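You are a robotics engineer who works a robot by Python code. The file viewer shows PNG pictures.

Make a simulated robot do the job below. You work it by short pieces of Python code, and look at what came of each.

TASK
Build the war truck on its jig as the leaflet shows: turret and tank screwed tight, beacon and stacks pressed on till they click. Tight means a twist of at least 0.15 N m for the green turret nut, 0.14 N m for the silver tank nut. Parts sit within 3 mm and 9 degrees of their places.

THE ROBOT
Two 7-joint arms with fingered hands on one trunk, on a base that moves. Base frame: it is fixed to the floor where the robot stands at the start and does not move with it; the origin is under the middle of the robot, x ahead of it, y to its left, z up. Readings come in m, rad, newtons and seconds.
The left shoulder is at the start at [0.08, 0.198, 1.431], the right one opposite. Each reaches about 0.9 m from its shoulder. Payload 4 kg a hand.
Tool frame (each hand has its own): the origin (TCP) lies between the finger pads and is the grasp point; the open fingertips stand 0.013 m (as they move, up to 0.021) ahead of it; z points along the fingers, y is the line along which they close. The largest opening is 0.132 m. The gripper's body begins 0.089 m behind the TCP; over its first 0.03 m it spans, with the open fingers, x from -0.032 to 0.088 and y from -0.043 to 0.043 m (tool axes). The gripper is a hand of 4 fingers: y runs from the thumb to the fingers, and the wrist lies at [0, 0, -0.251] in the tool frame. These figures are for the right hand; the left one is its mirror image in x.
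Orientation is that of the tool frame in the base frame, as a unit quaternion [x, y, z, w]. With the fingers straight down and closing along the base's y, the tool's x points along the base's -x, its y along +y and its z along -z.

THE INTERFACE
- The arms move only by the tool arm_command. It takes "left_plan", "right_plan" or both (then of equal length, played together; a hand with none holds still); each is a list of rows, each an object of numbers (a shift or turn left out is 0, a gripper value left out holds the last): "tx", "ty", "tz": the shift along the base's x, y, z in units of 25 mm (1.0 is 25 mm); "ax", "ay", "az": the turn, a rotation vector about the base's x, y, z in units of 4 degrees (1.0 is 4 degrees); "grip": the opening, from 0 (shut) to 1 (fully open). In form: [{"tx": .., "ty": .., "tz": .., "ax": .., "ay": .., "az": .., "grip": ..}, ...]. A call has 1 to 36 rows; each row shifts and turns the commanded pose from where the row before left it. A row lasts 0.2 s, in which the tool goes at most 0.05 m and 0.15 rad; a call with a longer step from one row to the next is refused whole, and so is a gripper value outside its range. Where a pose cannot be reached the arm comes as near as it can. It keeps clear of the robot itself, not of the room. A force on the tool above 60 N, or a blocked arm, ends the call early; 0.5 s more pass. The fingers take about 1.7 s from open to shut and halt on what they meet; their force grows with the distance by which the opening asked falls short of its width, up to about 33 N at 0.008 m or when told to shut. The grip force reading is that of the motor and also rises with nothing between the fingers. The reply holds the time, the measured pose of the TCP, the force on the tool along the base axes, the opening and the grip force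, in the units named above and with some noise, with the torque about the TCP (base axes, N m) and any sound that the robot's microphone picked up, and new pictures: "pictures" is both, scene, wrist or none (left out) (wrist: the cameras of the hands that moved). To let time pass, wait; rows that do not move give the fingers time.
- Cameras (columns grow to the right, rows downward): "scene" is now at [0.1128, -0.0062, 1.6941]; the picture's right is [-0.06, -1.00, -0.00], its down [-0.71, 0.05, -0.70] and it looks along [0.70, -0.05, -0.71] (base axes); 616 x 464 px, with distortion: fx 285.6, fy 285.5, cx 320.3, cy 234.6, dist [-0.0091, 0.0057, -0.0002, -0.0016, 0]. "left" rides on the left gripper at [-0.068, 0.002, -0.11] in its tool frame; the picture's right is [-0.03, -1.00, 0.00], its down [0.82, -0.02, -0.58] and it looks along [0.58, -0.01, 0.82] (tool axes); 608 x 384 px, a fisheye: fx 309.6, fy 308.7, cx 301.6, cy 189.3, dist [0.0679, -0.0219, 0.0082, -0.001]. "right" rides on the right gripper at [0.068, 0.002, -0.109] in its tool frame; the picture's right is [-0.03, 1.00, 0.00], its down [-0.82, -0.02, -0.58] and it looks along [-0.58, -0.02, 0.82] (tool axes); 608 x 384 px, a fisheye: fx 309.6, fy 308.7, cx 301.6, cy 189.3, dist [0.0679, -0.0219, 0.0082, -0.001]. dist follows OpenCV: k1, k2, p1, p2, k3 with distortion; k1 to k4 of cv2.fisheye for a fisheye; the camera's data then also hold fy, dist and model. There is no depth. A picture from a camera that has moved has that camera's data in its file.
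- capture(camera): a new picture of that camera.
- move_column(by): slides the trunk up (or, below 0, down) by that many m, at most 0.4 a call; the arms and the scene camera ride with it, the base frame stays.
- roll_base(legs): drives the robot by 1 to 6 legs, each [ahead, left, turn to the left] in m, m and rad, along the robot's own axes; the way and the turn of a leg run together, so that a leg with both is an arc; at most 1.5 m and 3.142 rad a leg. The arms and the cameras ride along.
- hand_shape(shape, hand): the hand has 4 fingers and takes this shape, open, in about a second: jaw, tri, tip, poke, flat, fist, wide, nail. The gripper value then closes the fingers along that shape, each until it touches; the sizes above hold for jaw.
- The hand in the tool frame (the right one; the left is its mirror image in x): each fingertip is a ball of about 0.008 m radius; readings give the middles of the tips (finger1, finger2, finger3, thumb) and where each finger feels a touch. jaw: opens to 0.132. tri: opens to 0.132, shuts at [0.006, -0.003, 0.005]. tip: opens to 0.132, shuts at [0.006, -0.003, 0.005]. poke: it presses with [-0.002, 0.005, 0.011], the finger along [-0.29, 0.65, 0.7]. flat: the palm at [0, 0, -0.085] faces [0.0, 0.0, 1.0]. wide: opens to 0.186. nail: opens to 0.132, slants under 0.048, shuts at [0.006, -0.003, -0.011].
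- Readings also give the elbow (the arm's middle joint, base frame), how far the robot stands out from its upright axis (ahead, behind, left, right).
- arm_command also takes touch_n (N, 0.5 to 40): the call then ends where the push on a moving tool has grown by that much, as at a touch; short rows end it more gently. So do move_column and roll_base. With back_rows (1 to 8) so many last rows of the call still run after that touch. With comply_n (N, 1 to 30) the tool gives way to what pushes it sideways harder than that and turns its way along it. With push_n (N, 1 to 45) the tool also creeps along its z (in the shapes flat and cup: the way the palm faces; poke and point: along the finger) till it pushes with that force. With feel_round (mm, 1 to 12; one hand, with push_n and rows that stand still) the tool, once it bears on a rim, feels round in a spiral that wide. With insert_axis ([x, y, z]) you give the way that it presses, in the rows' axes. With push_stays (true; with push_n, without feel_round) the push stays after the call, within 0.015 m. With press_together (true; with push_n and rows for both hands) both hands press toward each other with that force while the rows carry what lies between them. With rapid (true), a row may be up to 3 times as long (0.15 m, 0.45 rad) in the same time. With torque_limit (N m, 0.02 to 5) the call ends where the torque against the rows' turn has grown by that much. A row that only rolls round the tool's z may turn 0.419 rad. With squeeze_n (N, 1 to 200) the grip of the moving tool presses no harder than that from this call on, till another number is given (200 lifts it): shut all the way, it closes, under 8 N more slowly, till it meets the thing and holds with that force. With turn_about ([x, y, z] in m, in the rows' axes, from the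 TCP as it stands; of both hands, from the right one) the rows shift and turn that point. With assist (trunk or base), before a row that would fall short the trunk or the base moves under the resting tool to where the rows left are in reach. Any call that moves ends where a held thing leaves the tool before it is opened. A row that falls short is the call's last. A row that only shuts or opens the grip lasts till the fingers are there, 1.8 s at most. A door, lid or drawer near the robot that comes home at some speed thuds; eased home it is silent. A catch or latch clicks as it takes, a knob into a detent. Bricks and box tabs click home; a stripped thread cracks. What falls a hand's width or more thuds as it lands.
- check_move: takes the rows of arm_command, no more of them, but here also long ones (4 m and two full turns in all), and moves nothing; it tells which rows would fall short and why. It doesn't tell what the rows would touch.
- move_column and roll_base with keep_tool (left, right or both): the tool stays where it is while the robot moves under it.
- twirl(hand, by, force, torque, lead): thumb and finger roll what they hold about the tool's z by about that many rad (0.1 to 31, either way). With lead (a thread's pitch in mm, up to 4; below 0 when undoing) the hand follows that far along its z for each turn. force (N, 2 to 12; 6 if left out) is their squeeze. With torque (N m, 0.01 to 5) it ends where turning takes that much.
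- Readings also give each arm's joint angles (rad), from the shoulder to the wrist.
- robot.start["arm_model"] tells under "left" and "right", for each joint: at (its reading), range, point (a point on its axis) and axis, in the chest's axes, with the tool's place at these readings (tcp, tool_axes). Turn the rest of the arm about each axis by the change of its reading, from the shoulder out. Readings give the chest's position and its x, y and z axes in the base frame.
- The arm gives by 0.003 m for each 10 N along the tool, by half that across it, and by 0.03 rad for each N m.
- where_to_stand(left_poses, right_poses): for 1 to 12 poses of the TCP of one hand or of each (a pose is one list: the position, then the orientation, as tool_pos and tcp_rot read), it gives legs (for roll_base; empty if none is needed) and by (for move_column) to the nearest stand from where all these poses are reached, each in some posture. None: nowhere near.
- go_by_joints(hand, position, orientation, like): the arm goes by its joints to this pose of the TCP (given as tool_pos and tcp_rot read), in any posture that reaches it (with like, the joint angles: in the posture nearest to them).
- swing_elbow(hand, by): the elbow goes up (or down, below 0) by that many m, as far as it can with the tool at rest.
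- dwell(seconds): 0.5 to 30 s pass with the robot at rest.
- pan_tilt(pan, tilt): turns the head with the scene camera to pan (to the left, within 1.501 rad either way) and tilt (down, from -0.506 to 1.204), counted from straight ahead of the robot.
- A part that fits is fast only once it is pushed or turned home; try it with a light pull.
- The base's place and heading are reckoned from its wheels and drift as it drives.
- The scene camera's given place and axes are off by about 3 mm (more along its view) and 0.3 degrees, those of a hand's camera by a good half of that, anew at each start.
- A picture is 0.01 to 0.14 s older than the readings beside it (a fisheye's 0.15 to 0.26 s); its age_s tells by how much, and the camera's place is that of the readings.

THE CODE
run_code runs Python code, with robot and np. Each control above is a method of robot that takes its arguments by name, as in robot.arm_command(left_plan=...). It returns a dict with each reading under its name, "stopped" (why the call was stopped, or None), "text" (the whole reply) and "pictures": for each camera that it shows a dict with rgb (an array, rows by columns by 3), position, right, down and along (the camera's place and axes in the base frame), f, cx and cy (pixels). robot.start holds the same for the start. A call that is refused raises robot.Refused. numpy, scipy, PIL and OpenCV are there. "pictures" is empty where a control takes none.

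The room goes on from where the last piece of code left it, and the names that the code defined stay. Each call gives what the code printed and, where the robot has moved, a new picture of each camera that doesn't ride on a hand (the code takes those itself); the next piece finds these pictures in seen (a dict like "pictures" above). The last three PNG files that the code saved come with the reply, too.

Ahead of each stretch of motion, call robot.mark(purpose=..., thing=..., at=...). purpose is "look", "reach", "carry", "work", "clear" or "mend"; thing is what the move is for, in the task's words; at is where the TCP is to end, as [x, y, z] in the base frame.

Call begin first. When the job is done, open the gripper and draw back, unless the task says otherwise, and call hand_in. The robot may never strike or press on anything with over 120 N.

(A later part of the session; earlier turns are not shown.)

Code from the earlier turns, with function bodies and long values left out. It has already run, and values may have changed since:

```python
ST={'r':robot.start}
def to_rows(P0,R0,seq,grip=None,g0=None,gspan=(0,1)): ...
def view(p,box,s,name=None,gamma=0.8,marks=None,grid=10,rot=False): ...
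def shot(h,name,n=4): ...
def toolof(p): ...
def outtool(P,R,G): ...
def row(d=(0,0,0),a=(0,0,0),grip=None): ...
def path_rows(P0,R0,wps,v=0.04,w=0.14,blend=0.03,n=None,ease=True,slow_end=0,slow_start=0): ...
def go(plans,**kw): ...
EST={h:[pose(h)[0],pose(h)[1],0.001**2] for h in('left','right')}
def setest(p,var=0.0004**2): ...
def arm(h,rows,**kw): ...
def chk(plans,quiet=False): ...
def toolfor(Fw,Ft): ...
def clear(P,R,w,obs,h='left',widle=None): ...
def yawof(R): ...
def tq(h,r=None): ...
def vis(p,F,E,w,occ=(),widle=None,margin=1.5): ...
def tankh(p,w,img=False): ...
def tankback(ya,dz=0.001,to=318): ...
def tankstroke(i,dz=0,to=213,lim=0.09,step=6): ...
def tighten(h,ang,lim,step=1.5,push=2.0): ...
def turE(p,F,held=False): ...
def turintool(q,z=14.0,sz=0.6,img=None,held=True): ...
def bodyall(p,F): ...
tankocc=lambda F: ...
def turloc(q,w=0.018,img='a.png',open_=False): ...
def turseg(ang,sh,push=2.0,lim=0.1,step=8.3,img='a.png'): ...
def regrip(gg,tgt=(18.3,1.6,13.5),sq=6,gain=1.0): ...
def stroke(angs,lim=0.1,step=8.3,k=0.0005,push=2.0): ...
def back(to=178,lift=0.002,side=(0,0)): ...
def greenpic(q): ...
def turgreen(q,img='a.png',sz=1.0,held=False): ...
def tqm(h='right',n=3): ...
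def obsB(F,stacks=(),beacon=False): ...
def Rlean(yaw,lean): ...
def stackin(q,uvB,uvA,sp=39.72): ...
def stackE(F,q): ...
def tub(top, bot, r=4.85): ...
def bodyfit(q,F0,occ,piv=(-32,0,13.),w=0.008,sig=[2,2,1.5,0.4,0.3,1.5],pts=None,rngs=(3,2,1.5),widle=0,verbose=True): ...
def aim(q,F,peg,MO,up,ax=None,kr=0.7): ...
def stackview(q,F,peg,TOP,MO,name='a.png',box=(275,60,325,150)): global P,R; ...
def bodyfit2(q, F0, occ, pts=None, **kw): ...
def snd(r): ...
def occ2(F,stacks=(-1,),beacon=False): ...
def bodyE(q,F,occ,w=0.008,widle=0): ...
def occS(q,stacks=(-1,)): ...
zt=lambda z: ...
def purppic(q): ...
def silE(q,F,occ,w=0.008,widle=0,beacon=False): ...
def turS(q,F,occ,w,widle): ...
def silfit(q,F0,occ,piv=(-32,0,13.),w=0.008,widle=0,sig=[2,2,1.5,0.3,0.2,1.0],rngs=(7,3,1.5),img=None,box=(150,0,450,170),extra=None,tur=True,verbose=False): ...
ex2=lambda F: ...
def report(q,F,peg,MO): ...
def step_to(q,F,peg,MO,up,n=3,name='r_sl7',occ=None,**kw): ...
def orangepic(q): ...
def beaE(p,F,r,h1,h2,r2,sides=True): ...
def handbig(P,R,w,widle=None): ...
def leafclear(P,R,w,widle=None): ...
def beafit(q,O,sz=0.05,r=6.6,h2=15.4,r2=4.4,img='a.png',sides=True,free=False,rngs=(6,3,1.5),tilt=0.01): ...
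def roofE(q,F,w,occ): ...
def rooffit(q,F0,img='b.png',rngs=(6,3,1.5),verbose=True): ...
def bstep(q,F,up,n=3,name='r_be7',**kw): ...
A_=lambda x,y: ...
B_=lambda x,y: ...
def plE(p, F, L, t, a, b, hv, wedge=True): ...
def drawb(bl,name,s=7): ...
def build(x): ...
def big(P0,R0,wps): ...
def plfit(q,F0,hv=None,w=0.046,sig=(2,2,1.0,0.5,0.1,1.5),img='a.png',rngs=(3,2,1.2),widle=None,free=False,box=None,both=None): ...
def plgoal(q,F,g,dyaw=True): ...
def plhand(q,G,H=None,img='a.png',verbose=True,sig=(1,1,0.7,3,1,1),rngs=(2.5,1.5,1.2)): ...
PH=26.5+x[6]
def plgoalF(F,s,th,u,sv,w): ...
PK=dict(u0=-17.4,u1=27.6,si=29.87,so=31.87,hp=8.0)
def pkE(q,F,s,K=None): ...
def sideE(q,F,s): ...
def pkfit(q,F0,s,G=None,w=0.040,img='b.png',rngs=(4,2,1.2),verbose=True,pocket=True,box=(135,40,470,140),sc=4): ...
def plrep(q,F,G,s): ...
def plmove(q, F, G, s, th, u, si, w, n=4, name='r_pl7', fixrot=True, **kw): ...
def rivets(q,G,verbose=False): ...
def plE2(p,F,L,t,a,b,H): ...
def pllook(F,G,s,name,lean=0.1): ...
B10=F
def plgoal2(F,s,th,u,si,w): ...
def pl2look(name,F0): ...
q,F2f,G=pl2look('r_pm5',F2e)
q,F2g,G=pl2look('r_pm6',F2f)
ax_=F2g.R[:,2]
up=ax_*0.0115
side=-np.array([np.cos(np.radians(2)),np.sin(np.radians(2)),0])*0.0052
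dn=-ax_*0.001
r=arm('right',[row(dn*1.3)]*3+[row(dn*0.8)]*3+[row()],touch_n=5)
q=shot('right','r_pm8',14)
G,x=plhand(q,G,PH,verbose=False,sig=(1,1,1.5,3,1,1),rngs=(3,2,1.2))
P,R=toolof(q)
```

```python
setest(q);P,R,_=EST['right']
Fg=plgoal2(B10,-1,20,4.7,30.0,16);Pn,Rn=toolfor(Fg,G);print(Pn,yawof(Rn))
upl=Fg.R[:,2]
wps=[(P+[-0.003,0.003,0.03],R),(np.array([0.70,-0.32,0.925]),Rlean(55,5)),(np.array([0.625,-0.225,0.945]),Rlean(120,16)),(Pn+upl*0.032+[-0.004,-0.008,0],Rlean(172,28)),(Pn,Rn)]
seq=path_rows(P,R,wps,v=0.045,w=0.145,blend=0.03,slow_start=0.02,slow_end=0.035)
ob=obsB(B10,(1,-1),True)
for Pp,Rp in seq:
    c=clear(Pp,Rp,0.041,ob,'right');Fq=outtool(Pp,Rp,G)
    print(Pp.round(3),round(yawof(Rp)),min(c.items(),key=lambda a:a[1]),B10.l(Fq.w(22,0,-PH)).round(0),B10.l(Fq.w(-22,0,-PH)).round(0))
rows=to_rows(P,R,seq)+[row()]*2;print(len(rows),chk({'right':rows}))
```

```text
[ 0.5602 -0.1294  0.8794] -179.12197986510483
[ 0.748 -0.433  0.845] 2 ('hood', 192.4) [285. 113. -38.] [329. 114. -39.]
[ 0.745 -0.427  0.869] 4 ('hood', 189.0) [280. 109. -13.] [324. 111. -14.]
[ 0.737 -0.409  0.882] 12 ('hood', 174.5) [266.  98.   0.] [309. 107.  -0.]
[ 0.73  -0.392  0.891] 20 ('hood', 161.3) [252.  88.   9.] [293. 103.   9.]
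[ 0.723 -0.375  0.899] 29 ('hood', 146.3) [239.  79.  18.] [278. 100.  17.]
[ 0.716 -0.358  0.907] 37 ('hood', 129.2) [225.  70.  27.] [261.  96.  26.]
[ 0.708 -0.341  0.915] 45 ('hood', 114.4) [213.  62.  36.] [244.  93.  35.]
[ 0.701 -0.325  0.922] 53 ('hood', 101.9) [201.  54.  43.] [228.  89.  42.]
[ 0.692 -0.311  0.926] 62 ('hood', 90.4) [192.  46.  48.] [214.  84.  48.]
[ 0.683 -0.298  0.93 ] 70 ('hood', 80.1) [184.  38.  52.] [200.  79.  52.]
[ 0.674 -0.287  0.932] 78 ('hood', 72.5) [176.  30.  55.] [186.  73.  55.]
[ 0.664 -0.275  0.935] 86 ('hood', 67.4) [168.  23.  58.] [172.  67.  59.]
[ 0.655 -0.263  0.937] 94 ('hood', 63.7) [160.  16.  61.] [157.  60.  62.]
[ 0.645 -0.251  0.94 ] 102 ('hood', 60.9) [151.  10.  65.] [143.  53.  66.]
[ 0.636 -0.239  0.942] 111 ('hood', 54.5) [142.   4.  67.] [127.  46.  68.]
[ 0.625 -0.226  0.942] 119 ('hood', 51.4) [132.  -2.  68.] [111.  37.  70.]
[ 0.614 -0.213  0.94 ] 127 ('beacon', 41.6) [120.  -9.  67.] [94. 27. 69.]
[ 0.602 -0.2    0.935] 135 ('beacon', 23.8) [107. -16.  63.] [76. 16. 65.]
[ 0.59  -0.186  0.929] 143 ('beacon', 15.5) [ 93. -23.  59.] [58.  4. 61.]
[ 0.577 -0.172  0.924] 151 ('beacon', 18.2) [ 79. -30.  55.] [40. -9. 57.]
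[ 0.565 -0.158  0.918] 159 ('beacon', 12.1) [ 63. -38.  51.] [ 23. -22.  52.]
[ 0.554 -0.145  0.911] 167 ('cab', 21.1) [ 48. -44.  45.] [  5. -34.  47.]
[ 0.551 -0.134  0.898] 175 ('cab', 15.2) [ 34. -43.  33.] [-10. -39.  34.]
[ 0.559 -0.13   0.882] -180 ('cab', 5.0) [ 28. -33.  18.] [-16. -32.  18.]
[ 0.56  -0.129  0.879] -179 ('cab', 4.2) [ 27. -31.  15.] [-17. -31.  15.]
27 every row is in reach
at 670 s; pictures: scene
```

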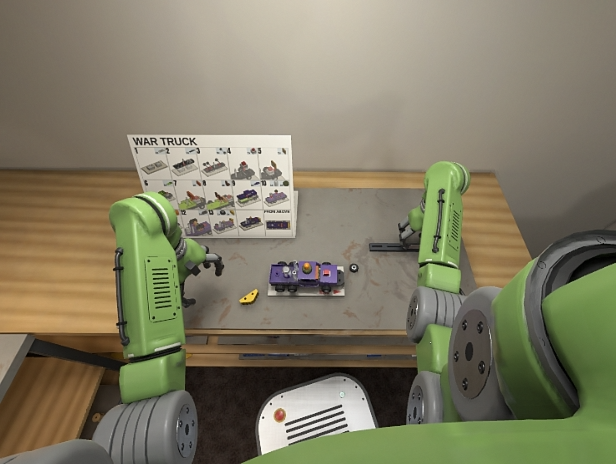

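```python
wps=[(P+[-0.003,0.003,0.03],R),(np.array([0.695,-0.32,0.925]),Rlean(58,5)),(np.array([0.612,-0.228,0.948]),Rlean(125,17)),(Pn+upl*0.030+[-0.006,-0.008,0],Rlean(174,28.5)),(Pn,Rn)]
seq=path_rows(P,R,wps,v=0.045,w=0.147,blend=0.03,slow_start=0.02,slow_end=0.09)
mn=[]
for Pp,Rp in seq:
    c=clear(Pp,Rp,0.041,ob,'right');mn.append(min(c.items(),key=lambda a:a[1]))
print(mn[-12:])
rows=to_rows(P,R,seq)+[row()]*2;print(len(rows))
assert min(m[1] for m in mn if m[0]=='beacon')>17
robot.mark(purpose='carry',thing='second armour plate',at=list(map(float,Pn+[0.003,0,-0.010])))
r=go({'right':rows});print(r['stopped'],tq('right'),snd(r),r.get('right_touch'),r['right_grip_force'])
PK['u0']=-18.2;PK['u1']=27.6
q=shot('right','r_pm9',14)
G,x=plhand(q,G,PH,sig=(1,1,1.0,1.5,0.5,1),verbose=False,img='c.png')
view(q,(120,10,480,170),3.5,'a.png',0.6)
B11=pkfit(q,B10,-1,G,rngs=(7,4,2,1.2));Fp=plrep(q,B11,G,-1);print(B11.l(q['position']))
```

```text
[('hood', 58.1), ('hood', 54.8), ('hood', 53.3), ('beacon', 37.7), ('beacon', 25.6), ('cab', 21.6), ('beacon', 17.0), ('beacon', 19.4), ('cab', 20.0), ('cab', 10.2), ('cab', 5.2), ('cab', 4.2)]
28
Traceback (most recent call last):
  File "code338", line 8, in <module>
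    assert min(m[1] for m in mn if m[0]=='beacon')>17
           ^^^^^^^^^^^^^^^^^^^^^^^^^^^^^^^^^^^^^^^^^^
AssertionError
at 670 s; pictures: none, as the robot has not moved
```

```python
robot.mark(purpose='carry',thing='second armour plate',at=list(map(float,Pn+[0.003,0,-0.010])))
r=go({'right':rows});print(r['stopped'],tq('right'),snd(r),r.get('right_touch'),r['right_grip_force'])
PK['u0']=-18.2;PK['u1']=27.6
q=shot('right','r_pm9',14)
G,x=plhand(q,G,PH,sig=(1,1,1.0,1.5,0.5,1),verbose=False,img='c.png')
view(q,(120,10,480,170),3.5,'a.png',0.6)
B11=pkfit(q,B10,-1,G,rngs=(7,4,2,1.2));Fp=plrep(q,B11,G,-1);print(B11.l(q['position']))
```

```text
None (-0.026, array([-0.26,  0.32, -0.1 ])) [] [[0.0175, 0.0221, 0.0048], None, None, [0.0181, -0.0223, 0.0047]] 3.8
box (230, 85, 365, 145) s 9.0
plate pinch pt in tool [17.88  0.74  6.87] bottom [15.15  0.73 22.94] u [0.002 1.    0.001] lean -9.6
x [-1.01  0.73 -0.17  0.02  0.13 -0.4 ] 
sd [0.07 0.1  0.25 0.21 0.17 0.07] ['104/104 med 0.29']
box (135, 40, 470, 140) s 4.0
inner bottom corners rear [-19.46  29.65  14.58] front [24.54 29.19 14.64] lean 19.3 balls [-26.7  37.1  31.3] [30.3 36.6 31.3]
[  5.5126 -49.0839 154.3135]
at 676 s; pictures: scene, c.png, a.png, b.png
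```

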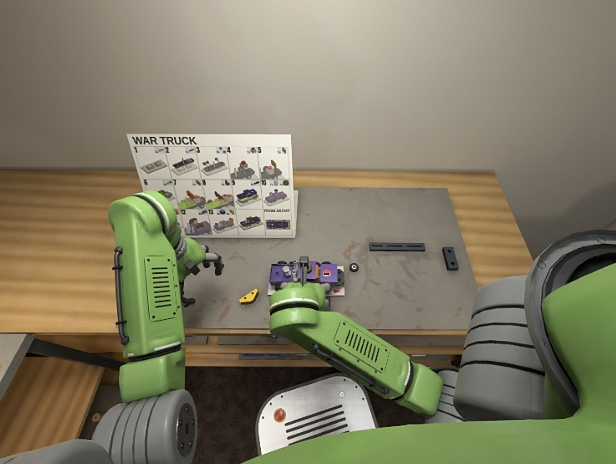

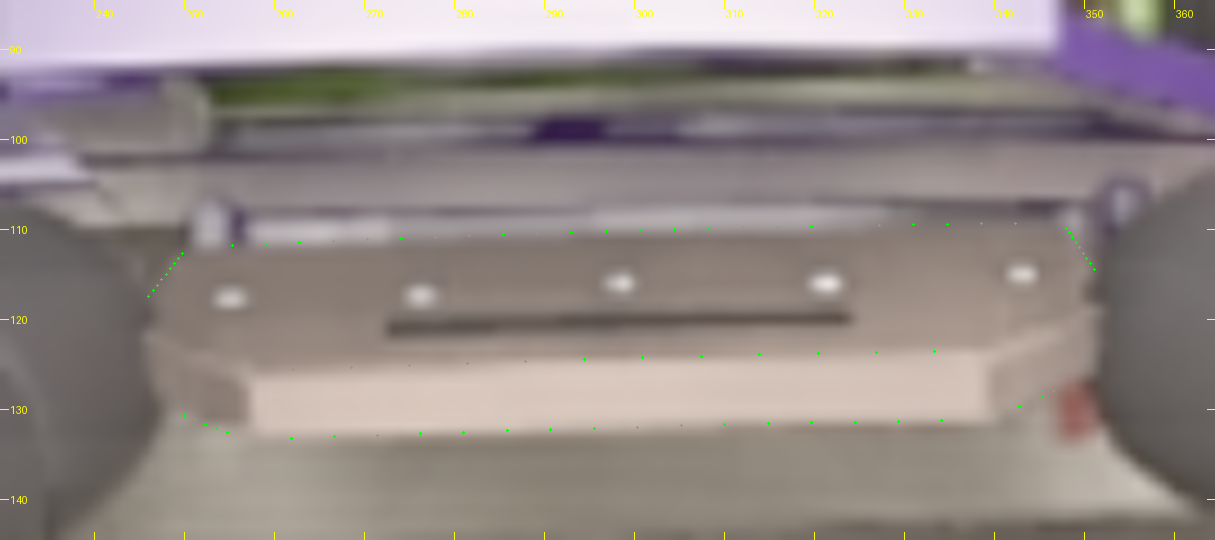

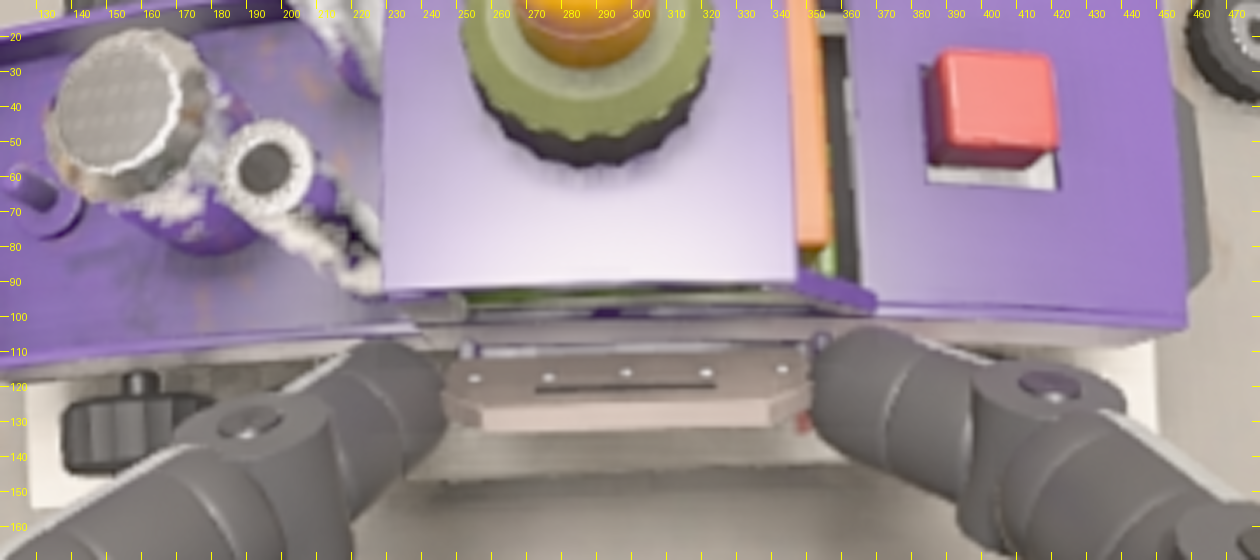

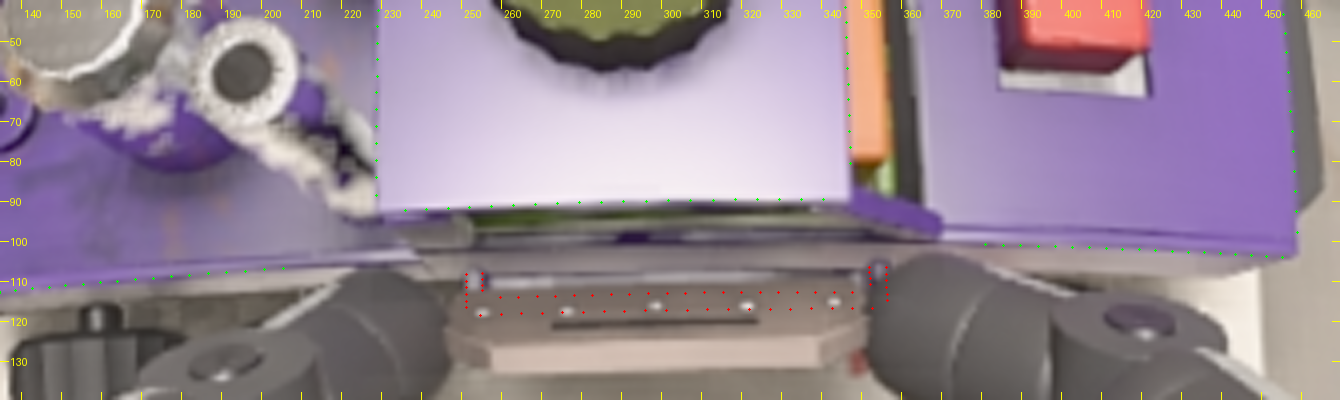

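```python
q,B11,G=plmove(q,B11,G,-1,22,4.7,27.0,12.0,n=4,name='r_pm10')
```

```text
move [ 1.88 -2.01 -3.8 ] [ 0.11 -2.74 -0.52]
None (-0.018, array([-0.28,  0.47,  0.12])) [[0.0176, 0.0223, 0.0053], None, None, [0.0184, -0.0225, 0.0053]] 4.0 []
plate pinch pt in tool [17.91  0.78  6.86] bottom [15.19  0.76 22.93] u [0.003 1.    0.001] lean -9.6
box (135, 40, 470, 140) s 4.0
inner bottom corners rear [-16.36  28.12  11.42] front [27.64 28.22 11.5 ] lean 21.7 balls [-23.7  36.1  27.8] [33.3 36.5 27.8]
box (232, 88, 366, 138) s 9.0
at 677 s; pictures: scene, b.png, a.png
```

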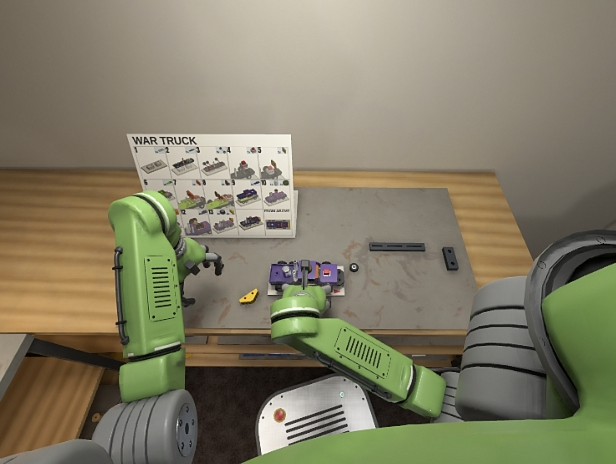

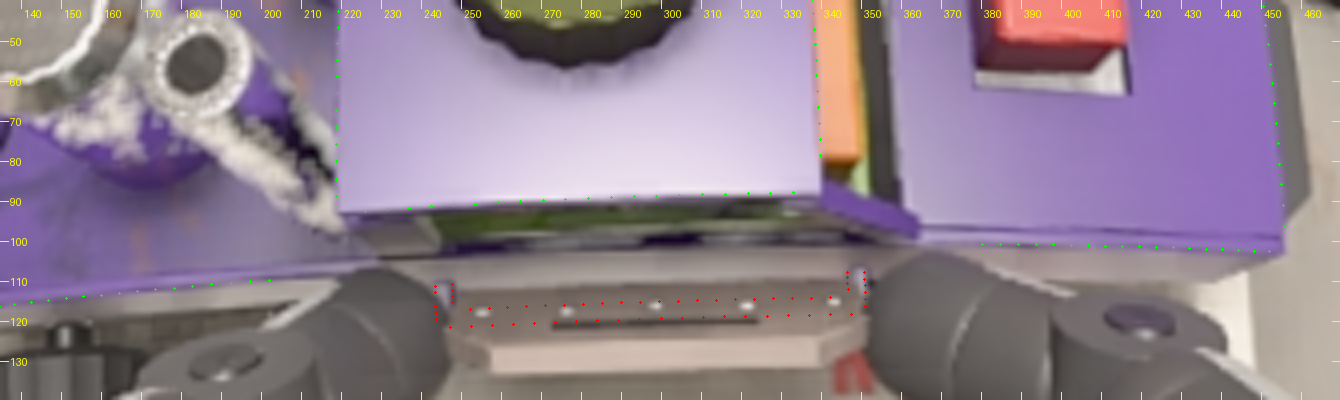

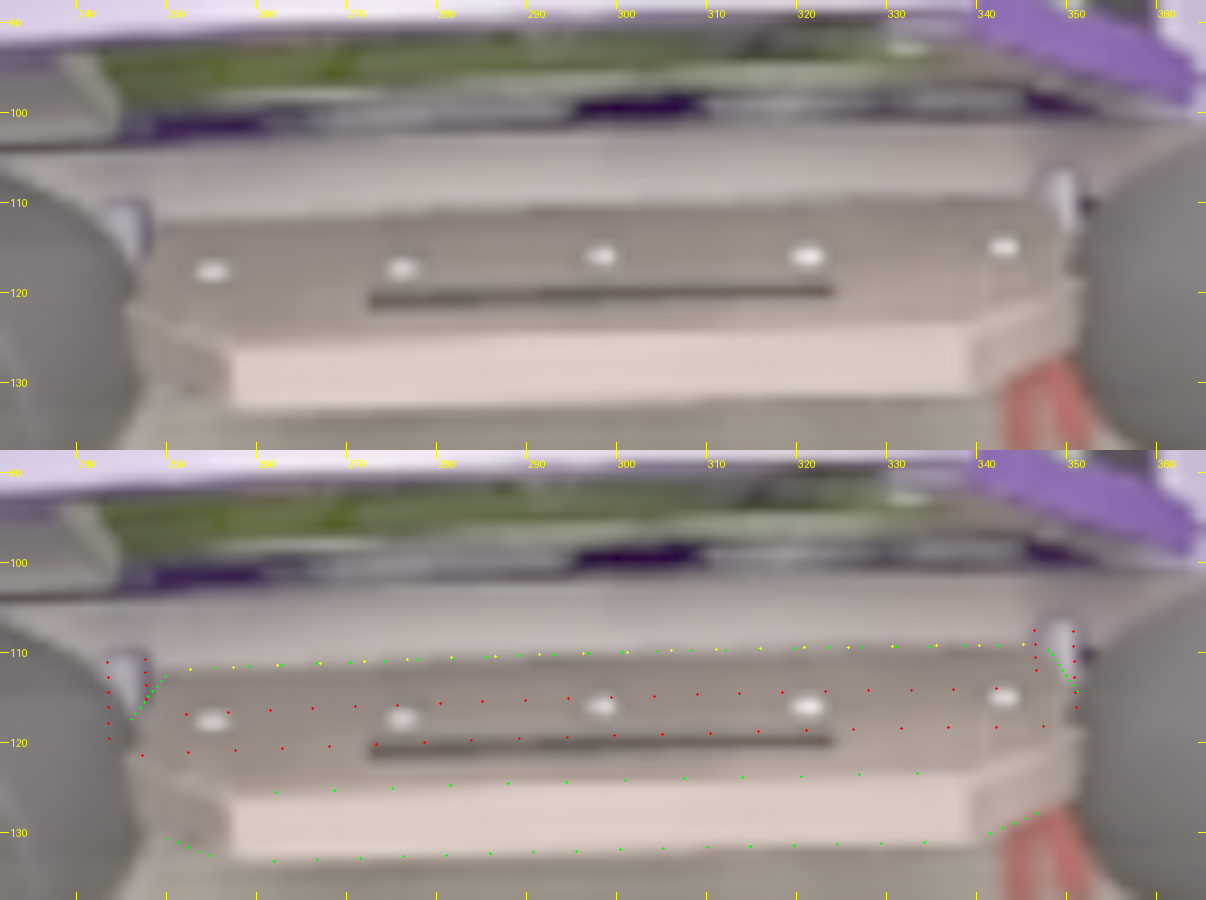

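```python
q,B11,G=plmove(q,B11,G,-1,None,4.9,26.7,10.4,n=3,name='r_pm11',fixrot=False)
```

```text
move [ 1.47  0.72 -1.07] [0. 0. 0.]
None (-0.037, array([ 0.31, -0.2 ,  0.4 ])) [[0.0175, 0.0222, 0.0048], None, None, [0.0179, -0.0218, 0.0043]] 4.1 []
plate pinch pt in tool [17.89  0.79  6.85] bottom [15.17  0.78 22.93] u [0.002 1.    0.001] lean -9.6
box (135, 40, 470, 140) s 4.0
inner bottom corners rear [-17.21  26.89  10.99] front [26.79 26.96 11.06] lean 22.0 balls [-24.5  35.   27.3] [32.5 35.2 27.4]
box (232, 88, 366, 138) s 9.0
at 678 s; pictures: scene, b.png, a.png
```

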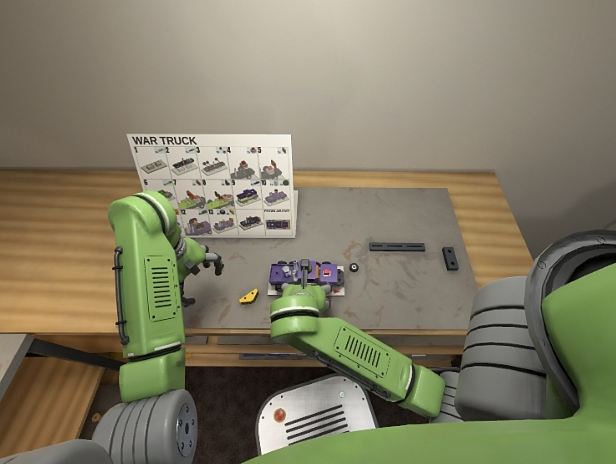

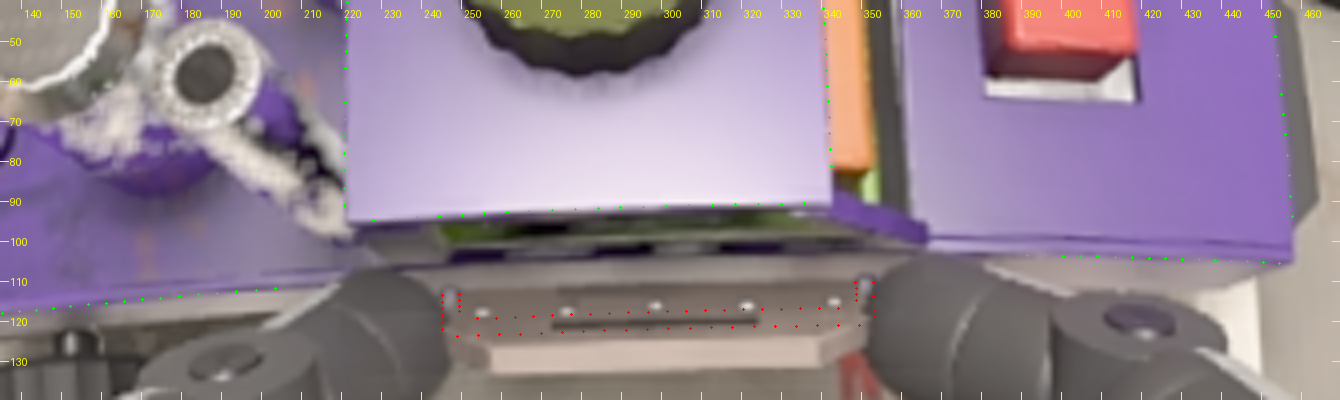

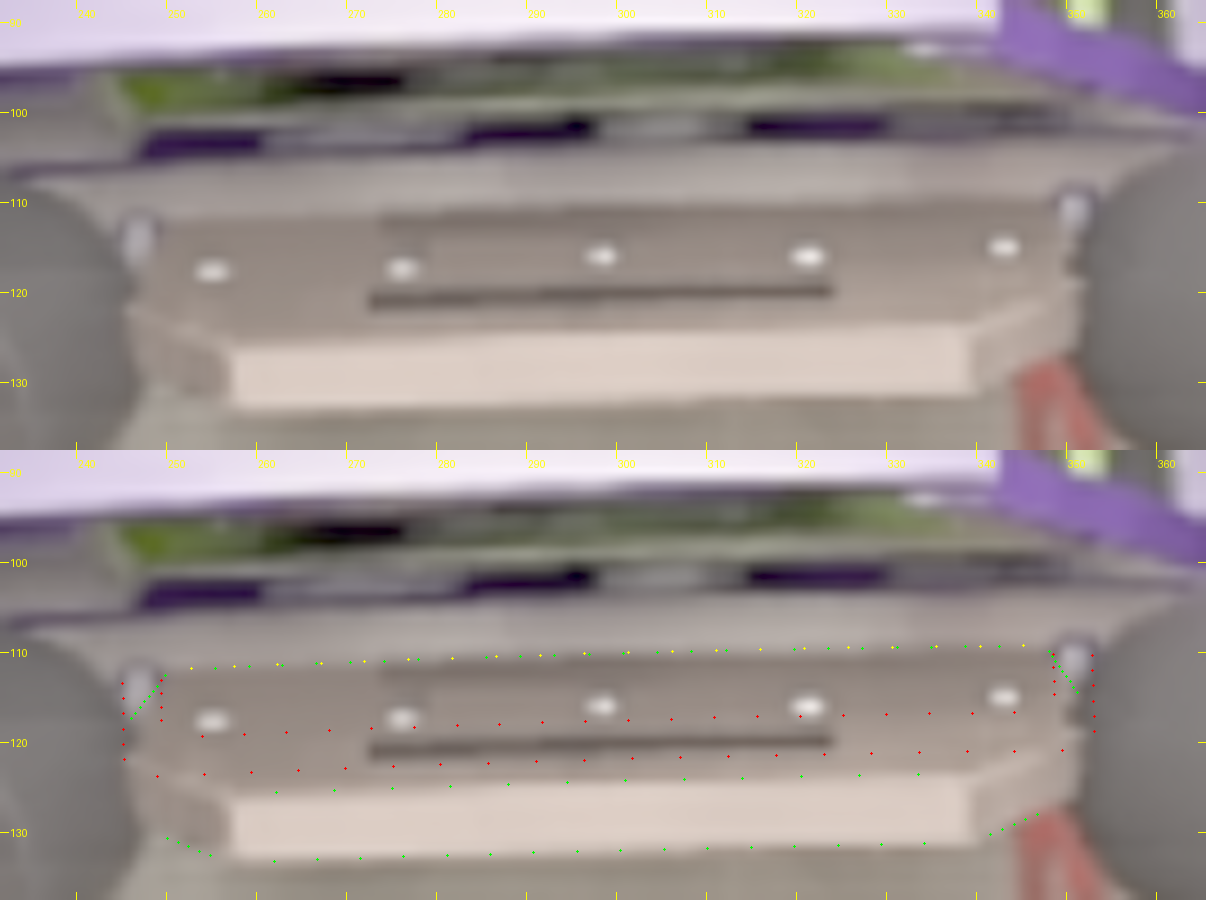

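```python
d=B11.w(0,0.65,-4.8)-B11.w(0,0,0)
r=arm('right',[row(d*k) for k in (0.25,0.25,0.2,0.15,0.15)]+[row()]*2,touch_n=1.3);print(r['stopped'],tq('right'),r.get('right_touch'),r['right_grip_force'],snd(r))
q,B11,G=pllook(B11,G,-1,'r_pm12',lean=2)
```

```text
stopped in row 3 (right hand): the force on the tool changed by as much as was asked; the commanded pose now lies on the row's line, as far along as the tool got (0.007, array([-0.5, -0.4,  0.1])) [[0.0188, 0.0217, 0.0046], None, None, [0.0185, -0.0218, 0.0048]] 4.1 []
plate pinch pt in tool [17.77  0.85  6.86] bottom [14.84  0.84 22.89] u [-0.003  1.    -0.   ] lean -10.3
box (135, 40, 470, 140) s 4.0
inner bottom corners rear [-18.12  26.45  10.23] front [25.88 26.67 10.2 ] lean 21.3 balls [-25.5  34.4  26.6] [31.5 34.6 26.7]
box (232, 88, 366, 138) s 9.0
at 680 s; pictures: scene, b.png, a.png
```

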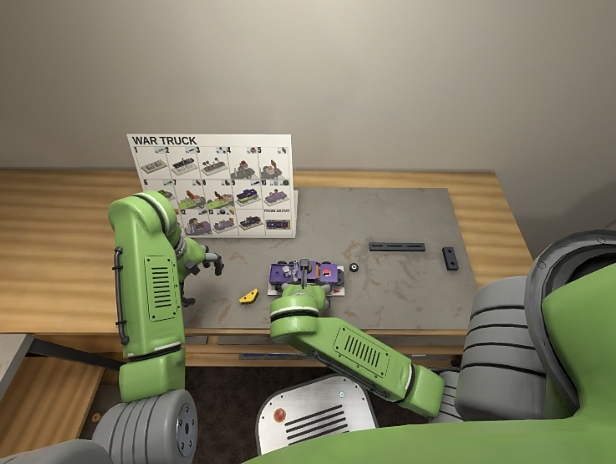

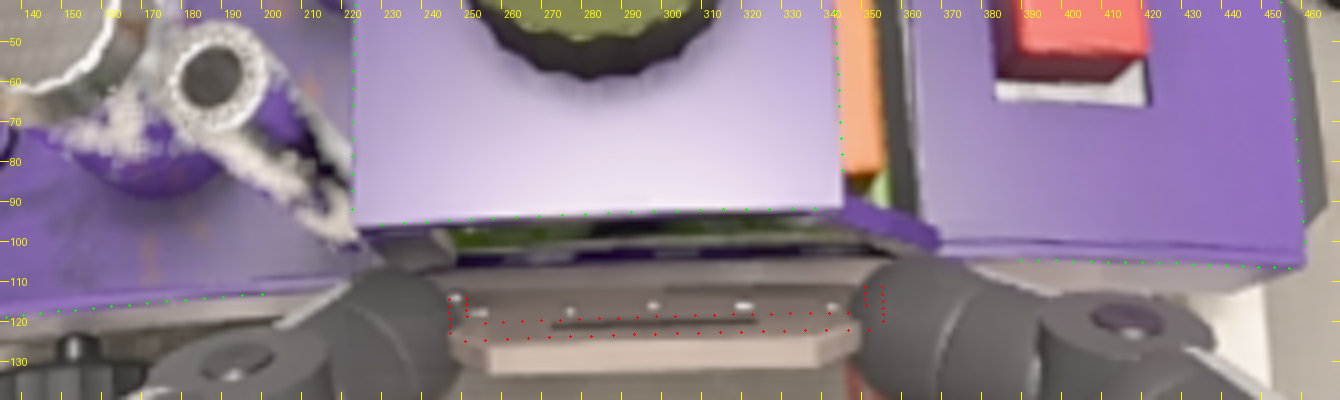

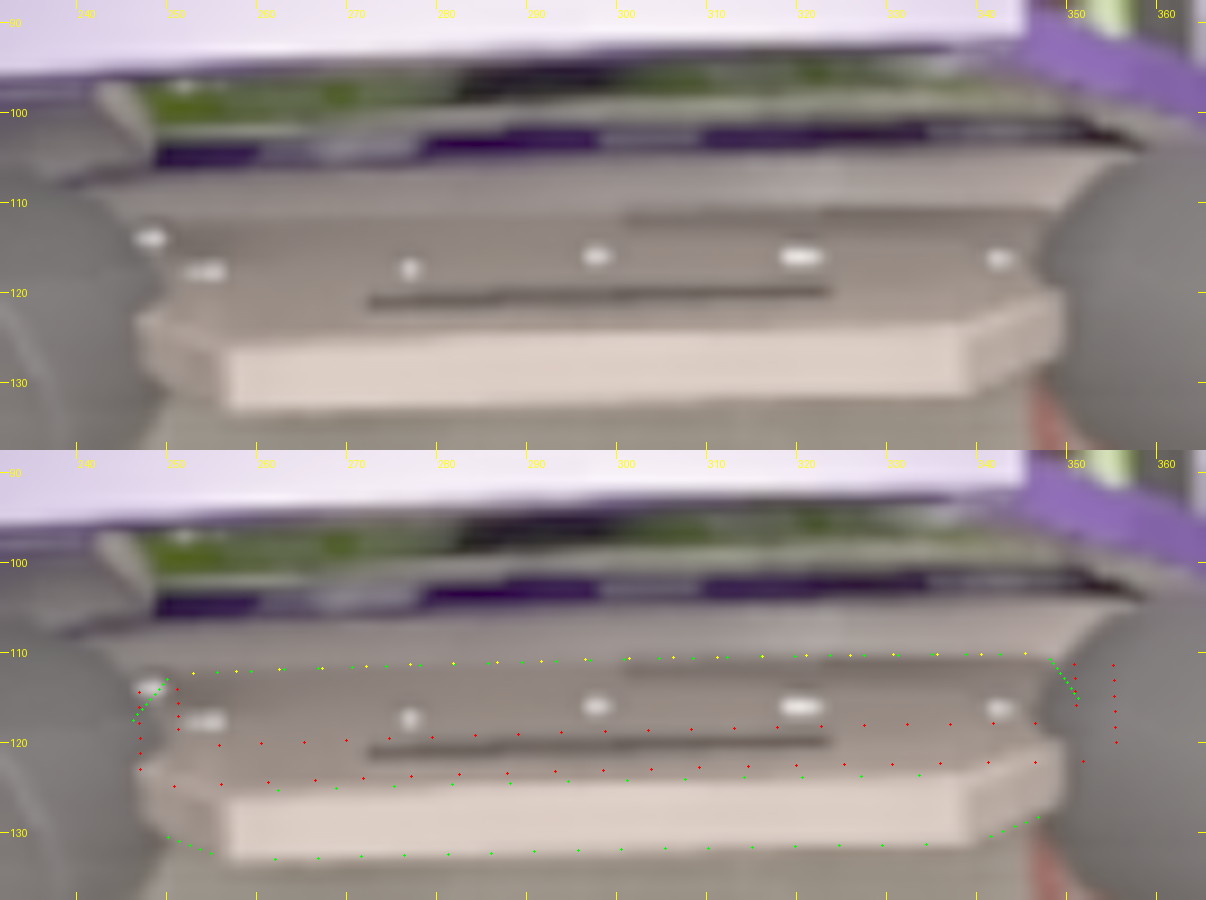

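```python
print(ST['r']['right_gripper_width'])
d1=B11.w(1.0,0,0.3)-B11.w(0,0,0);d=B11.w(0.3,0,-3.6)-B11.w(0,0,0)
r=arm('right',[row(d1*0.6),row(d1*0.4),row()]+[row(d*k) for k in (0.25,0.25,0.25,0.25)]+[row()]*2,touch_n=2.2);print(r['stopped'],tq('right'),r.get('right_touch'),r['right_grip_force'],snd(r),r['right_gripper_width'])
q,B11,G=pllook(B11,G,-1,'r_pm13',lean=2)
```

```text
0.0358
None (-0.016, array([-0.16,  1.46,  1.37])) [[0.0182, 0.0212, 0.0048], None, None, [0.0177, -0.0235, 0.0049]] 2.6 [] 0.034
plate pinch pt in tool [17.5   0.09  6.81] bottom [15.58  0.08 23.  ] u [-0.005  1.     0.   ] lean -6.8
box (135, 40, 470, 140) s 4.0
inner bottom corners rear [-16.03  26.35   7.46] front [27.97 26.4   7.35] lean 24.8 balls [-22.6  35.   23.5] [34.4 34.8 23.5]
box (232, 88, 366, 138) s 9.0
at 681 s; pictures: scene, b.png, a.png
```

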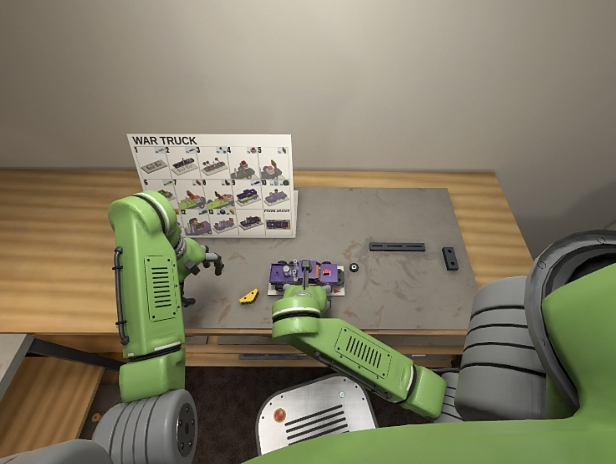

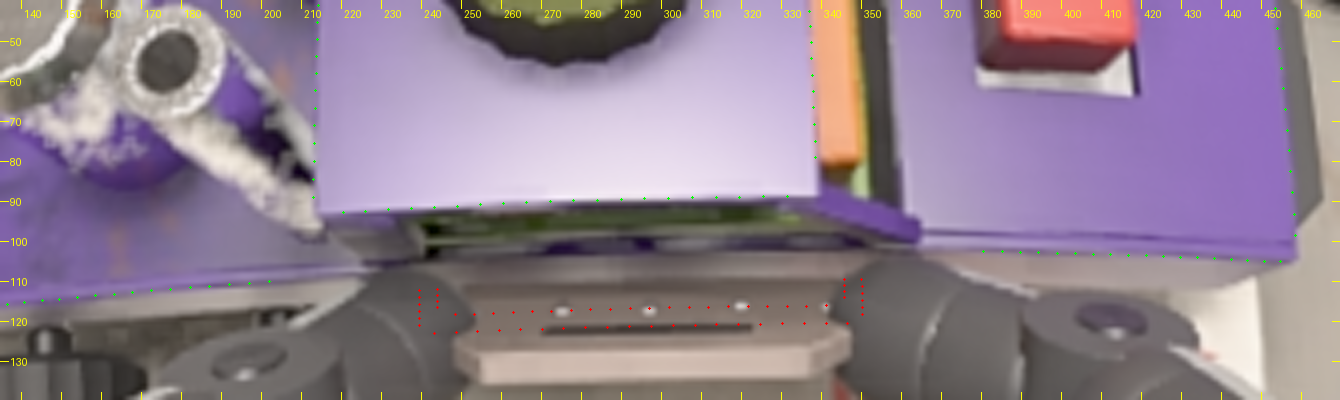

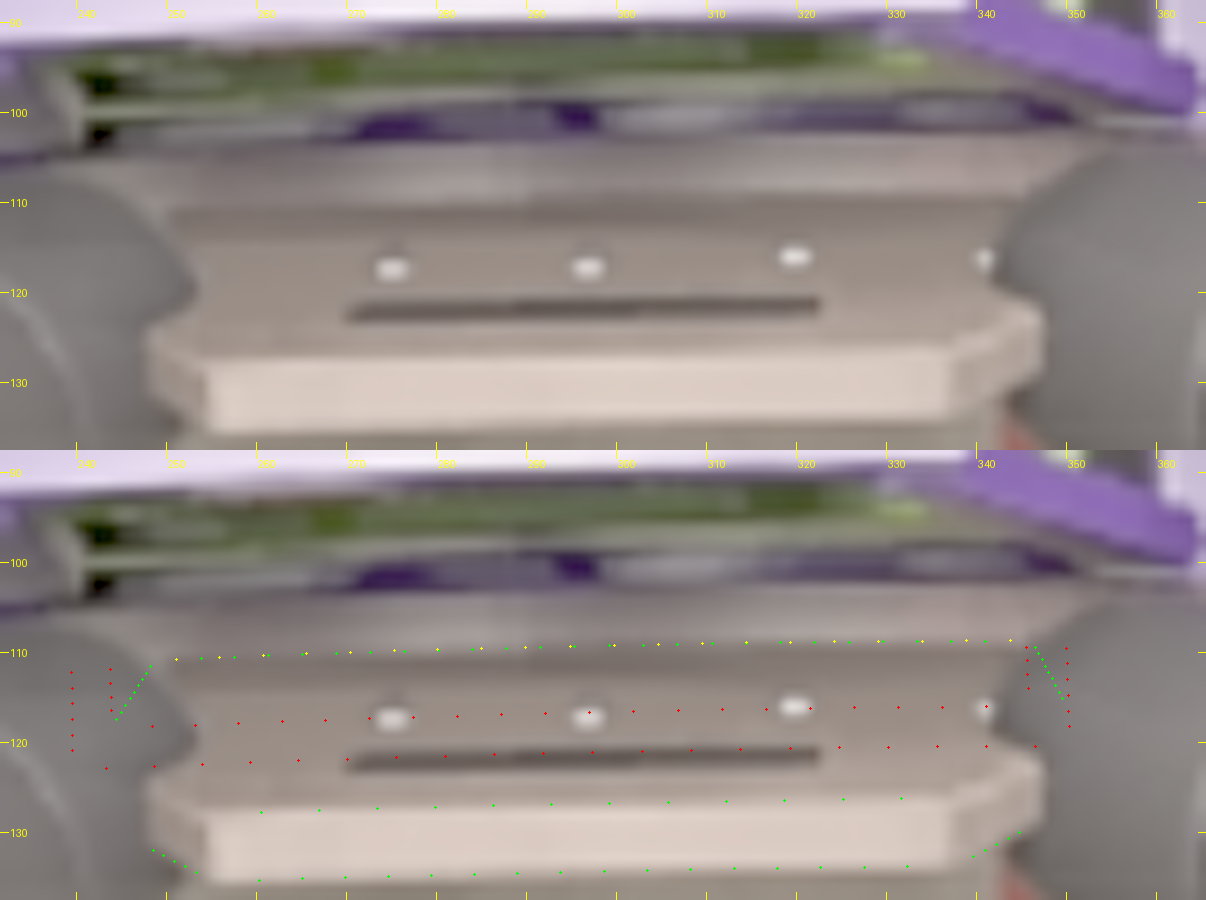

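```python
d1=B11.w(-0.8,0.5,-0.2)-B11.w(0,0,0)
r=arm('right',[row(d1*0.6),row(d1*0.4),row(grip=0.042/0.132),row(grip=0.051/0.132),row(),row()]);print(r['stopped'],tq('right'),r.get('right_touch'),r['right_grip_force'],snd(r),r['right_gripper_width'])
q,B11,G=pllook(B11,G,-1,'r_pm14',lean=3)
```

```text
None (-0.09, array([-1.19,  0.06,  0.04])) [[0.0223, 0.0364, 0.0154], None, None, None] 0.1 [] 0.0518
plate pinch pt in tool [17.9   0.13  6.86] bottom [16.    0.13 23.05] u [0.009 1.    0.001] lean -6.7
box (135, 40, 470, 140) s 4.0
inner bottom corners rear [-16.78  25.84   6.51] front [27.22 25.8   6.81] lean 24.9 balls [-23.5  34.5  22.5] [33.5 35.  22.6]
box (232, 88, 366, 138) s 9.0
at 684 s; pictures: scene, b.png, a.png
```

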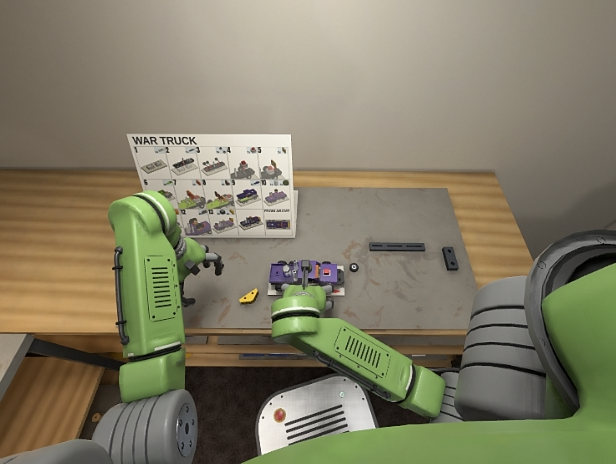

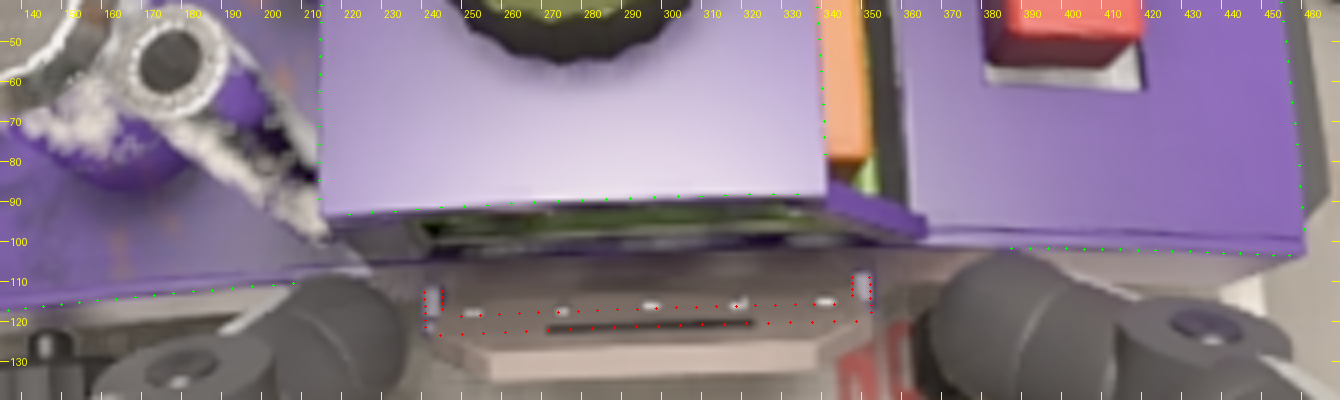

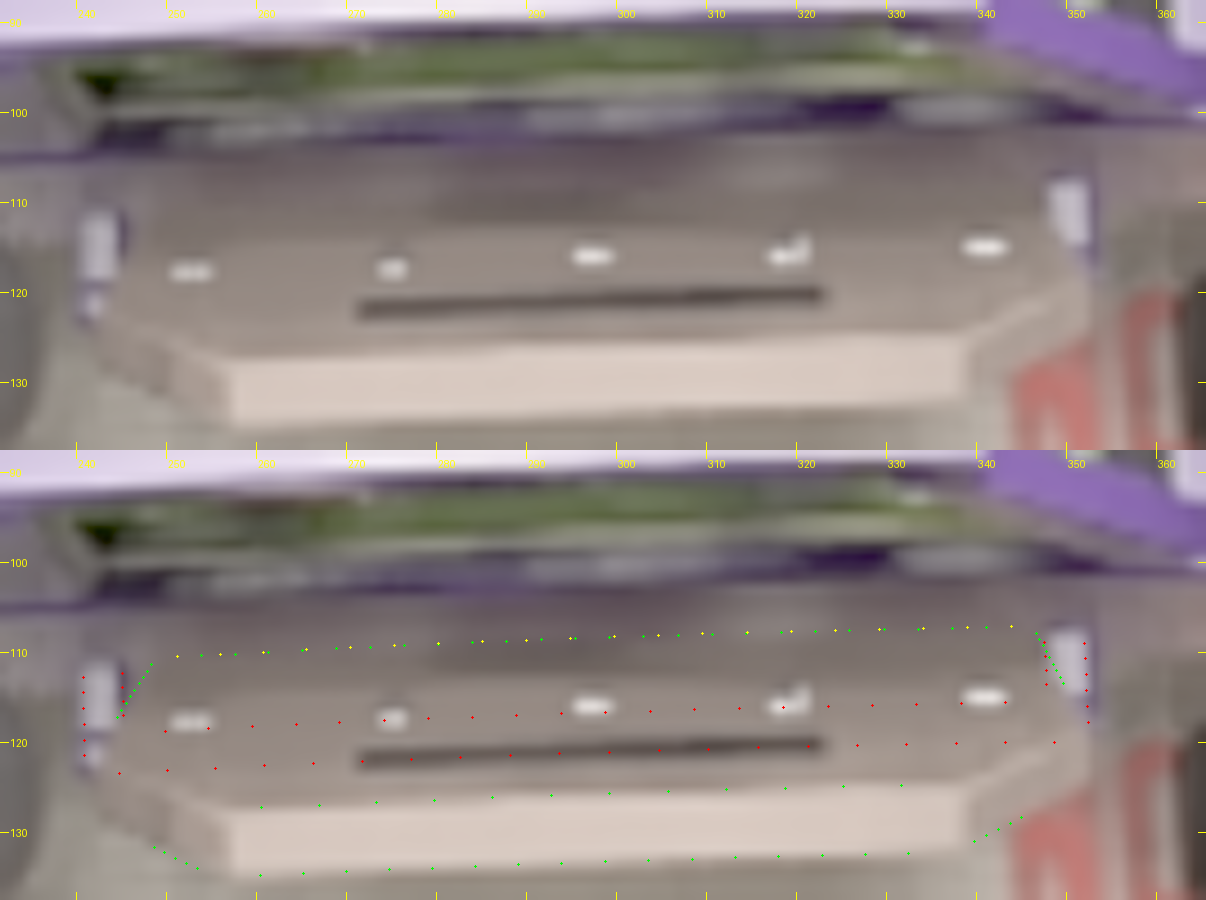

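```python
P,R=toolof(q)
def balls(q,F,s):
    P,R=toolof(q);return [(F.l(P+R@np.array(t))*[1,s,1]).round(1) for t in np.array(ST['r']['right_fingertips'])[[0,3]]]
robot.mark(purpose='work',thing='second armour plate',at=list(map(float,P+[-0.005,0,-0.001])))
d=B11.w(0,-12.3,-0.8)-B11.w(0,0,0)
r=arm('right',[row(d*0.3),row(d*0.45),row(d*0.25),row(),row(grip=0.018/0.132)],squeeze_n=3);print(r['stopped'],tq('right'),r.get('right_touch'),r['right_grip_force'],snd(r),r['right_gripper_width'])
assert not r['stopped'] and r['right_gripper_width']<0.022
d=B11.w(0,7.6,0)-B11.w(0,0,0)
r=arm('right',[row(d*k) for k in (0.2,0.2,0.18,0.16,0.14,0.12)]+[row()]*2,touch_n=2);print(r['stopped'],tq('right'),r.get('right_touch'),r['right_grip_force'],snd(r),r['right_gripper_width'])
q=shot('right','r_pm15',14);B11=pkfit(q,B11,-1,None,w=0.018,verbose=False,rngs=(5,2.5,1.2));print(balls(q,B11,-1))
view(q,(220,70,380,150),8,'a.png',0.55)
```

```text
None (-0.032, array([-0.08,  0.11, -0.22])) None 0.0 [] 0.0185
None (0.02, array([ 0.36, -0.02,  0.14])) None 0.0 [] 0.0177
box (135, 40, 470, 140) s 4.0
[array([21.4, 39.7, 21.8]), array([-12.5,  40.4,  22. ])]
at 688 s; pictures: scene, b.png, a.png
```

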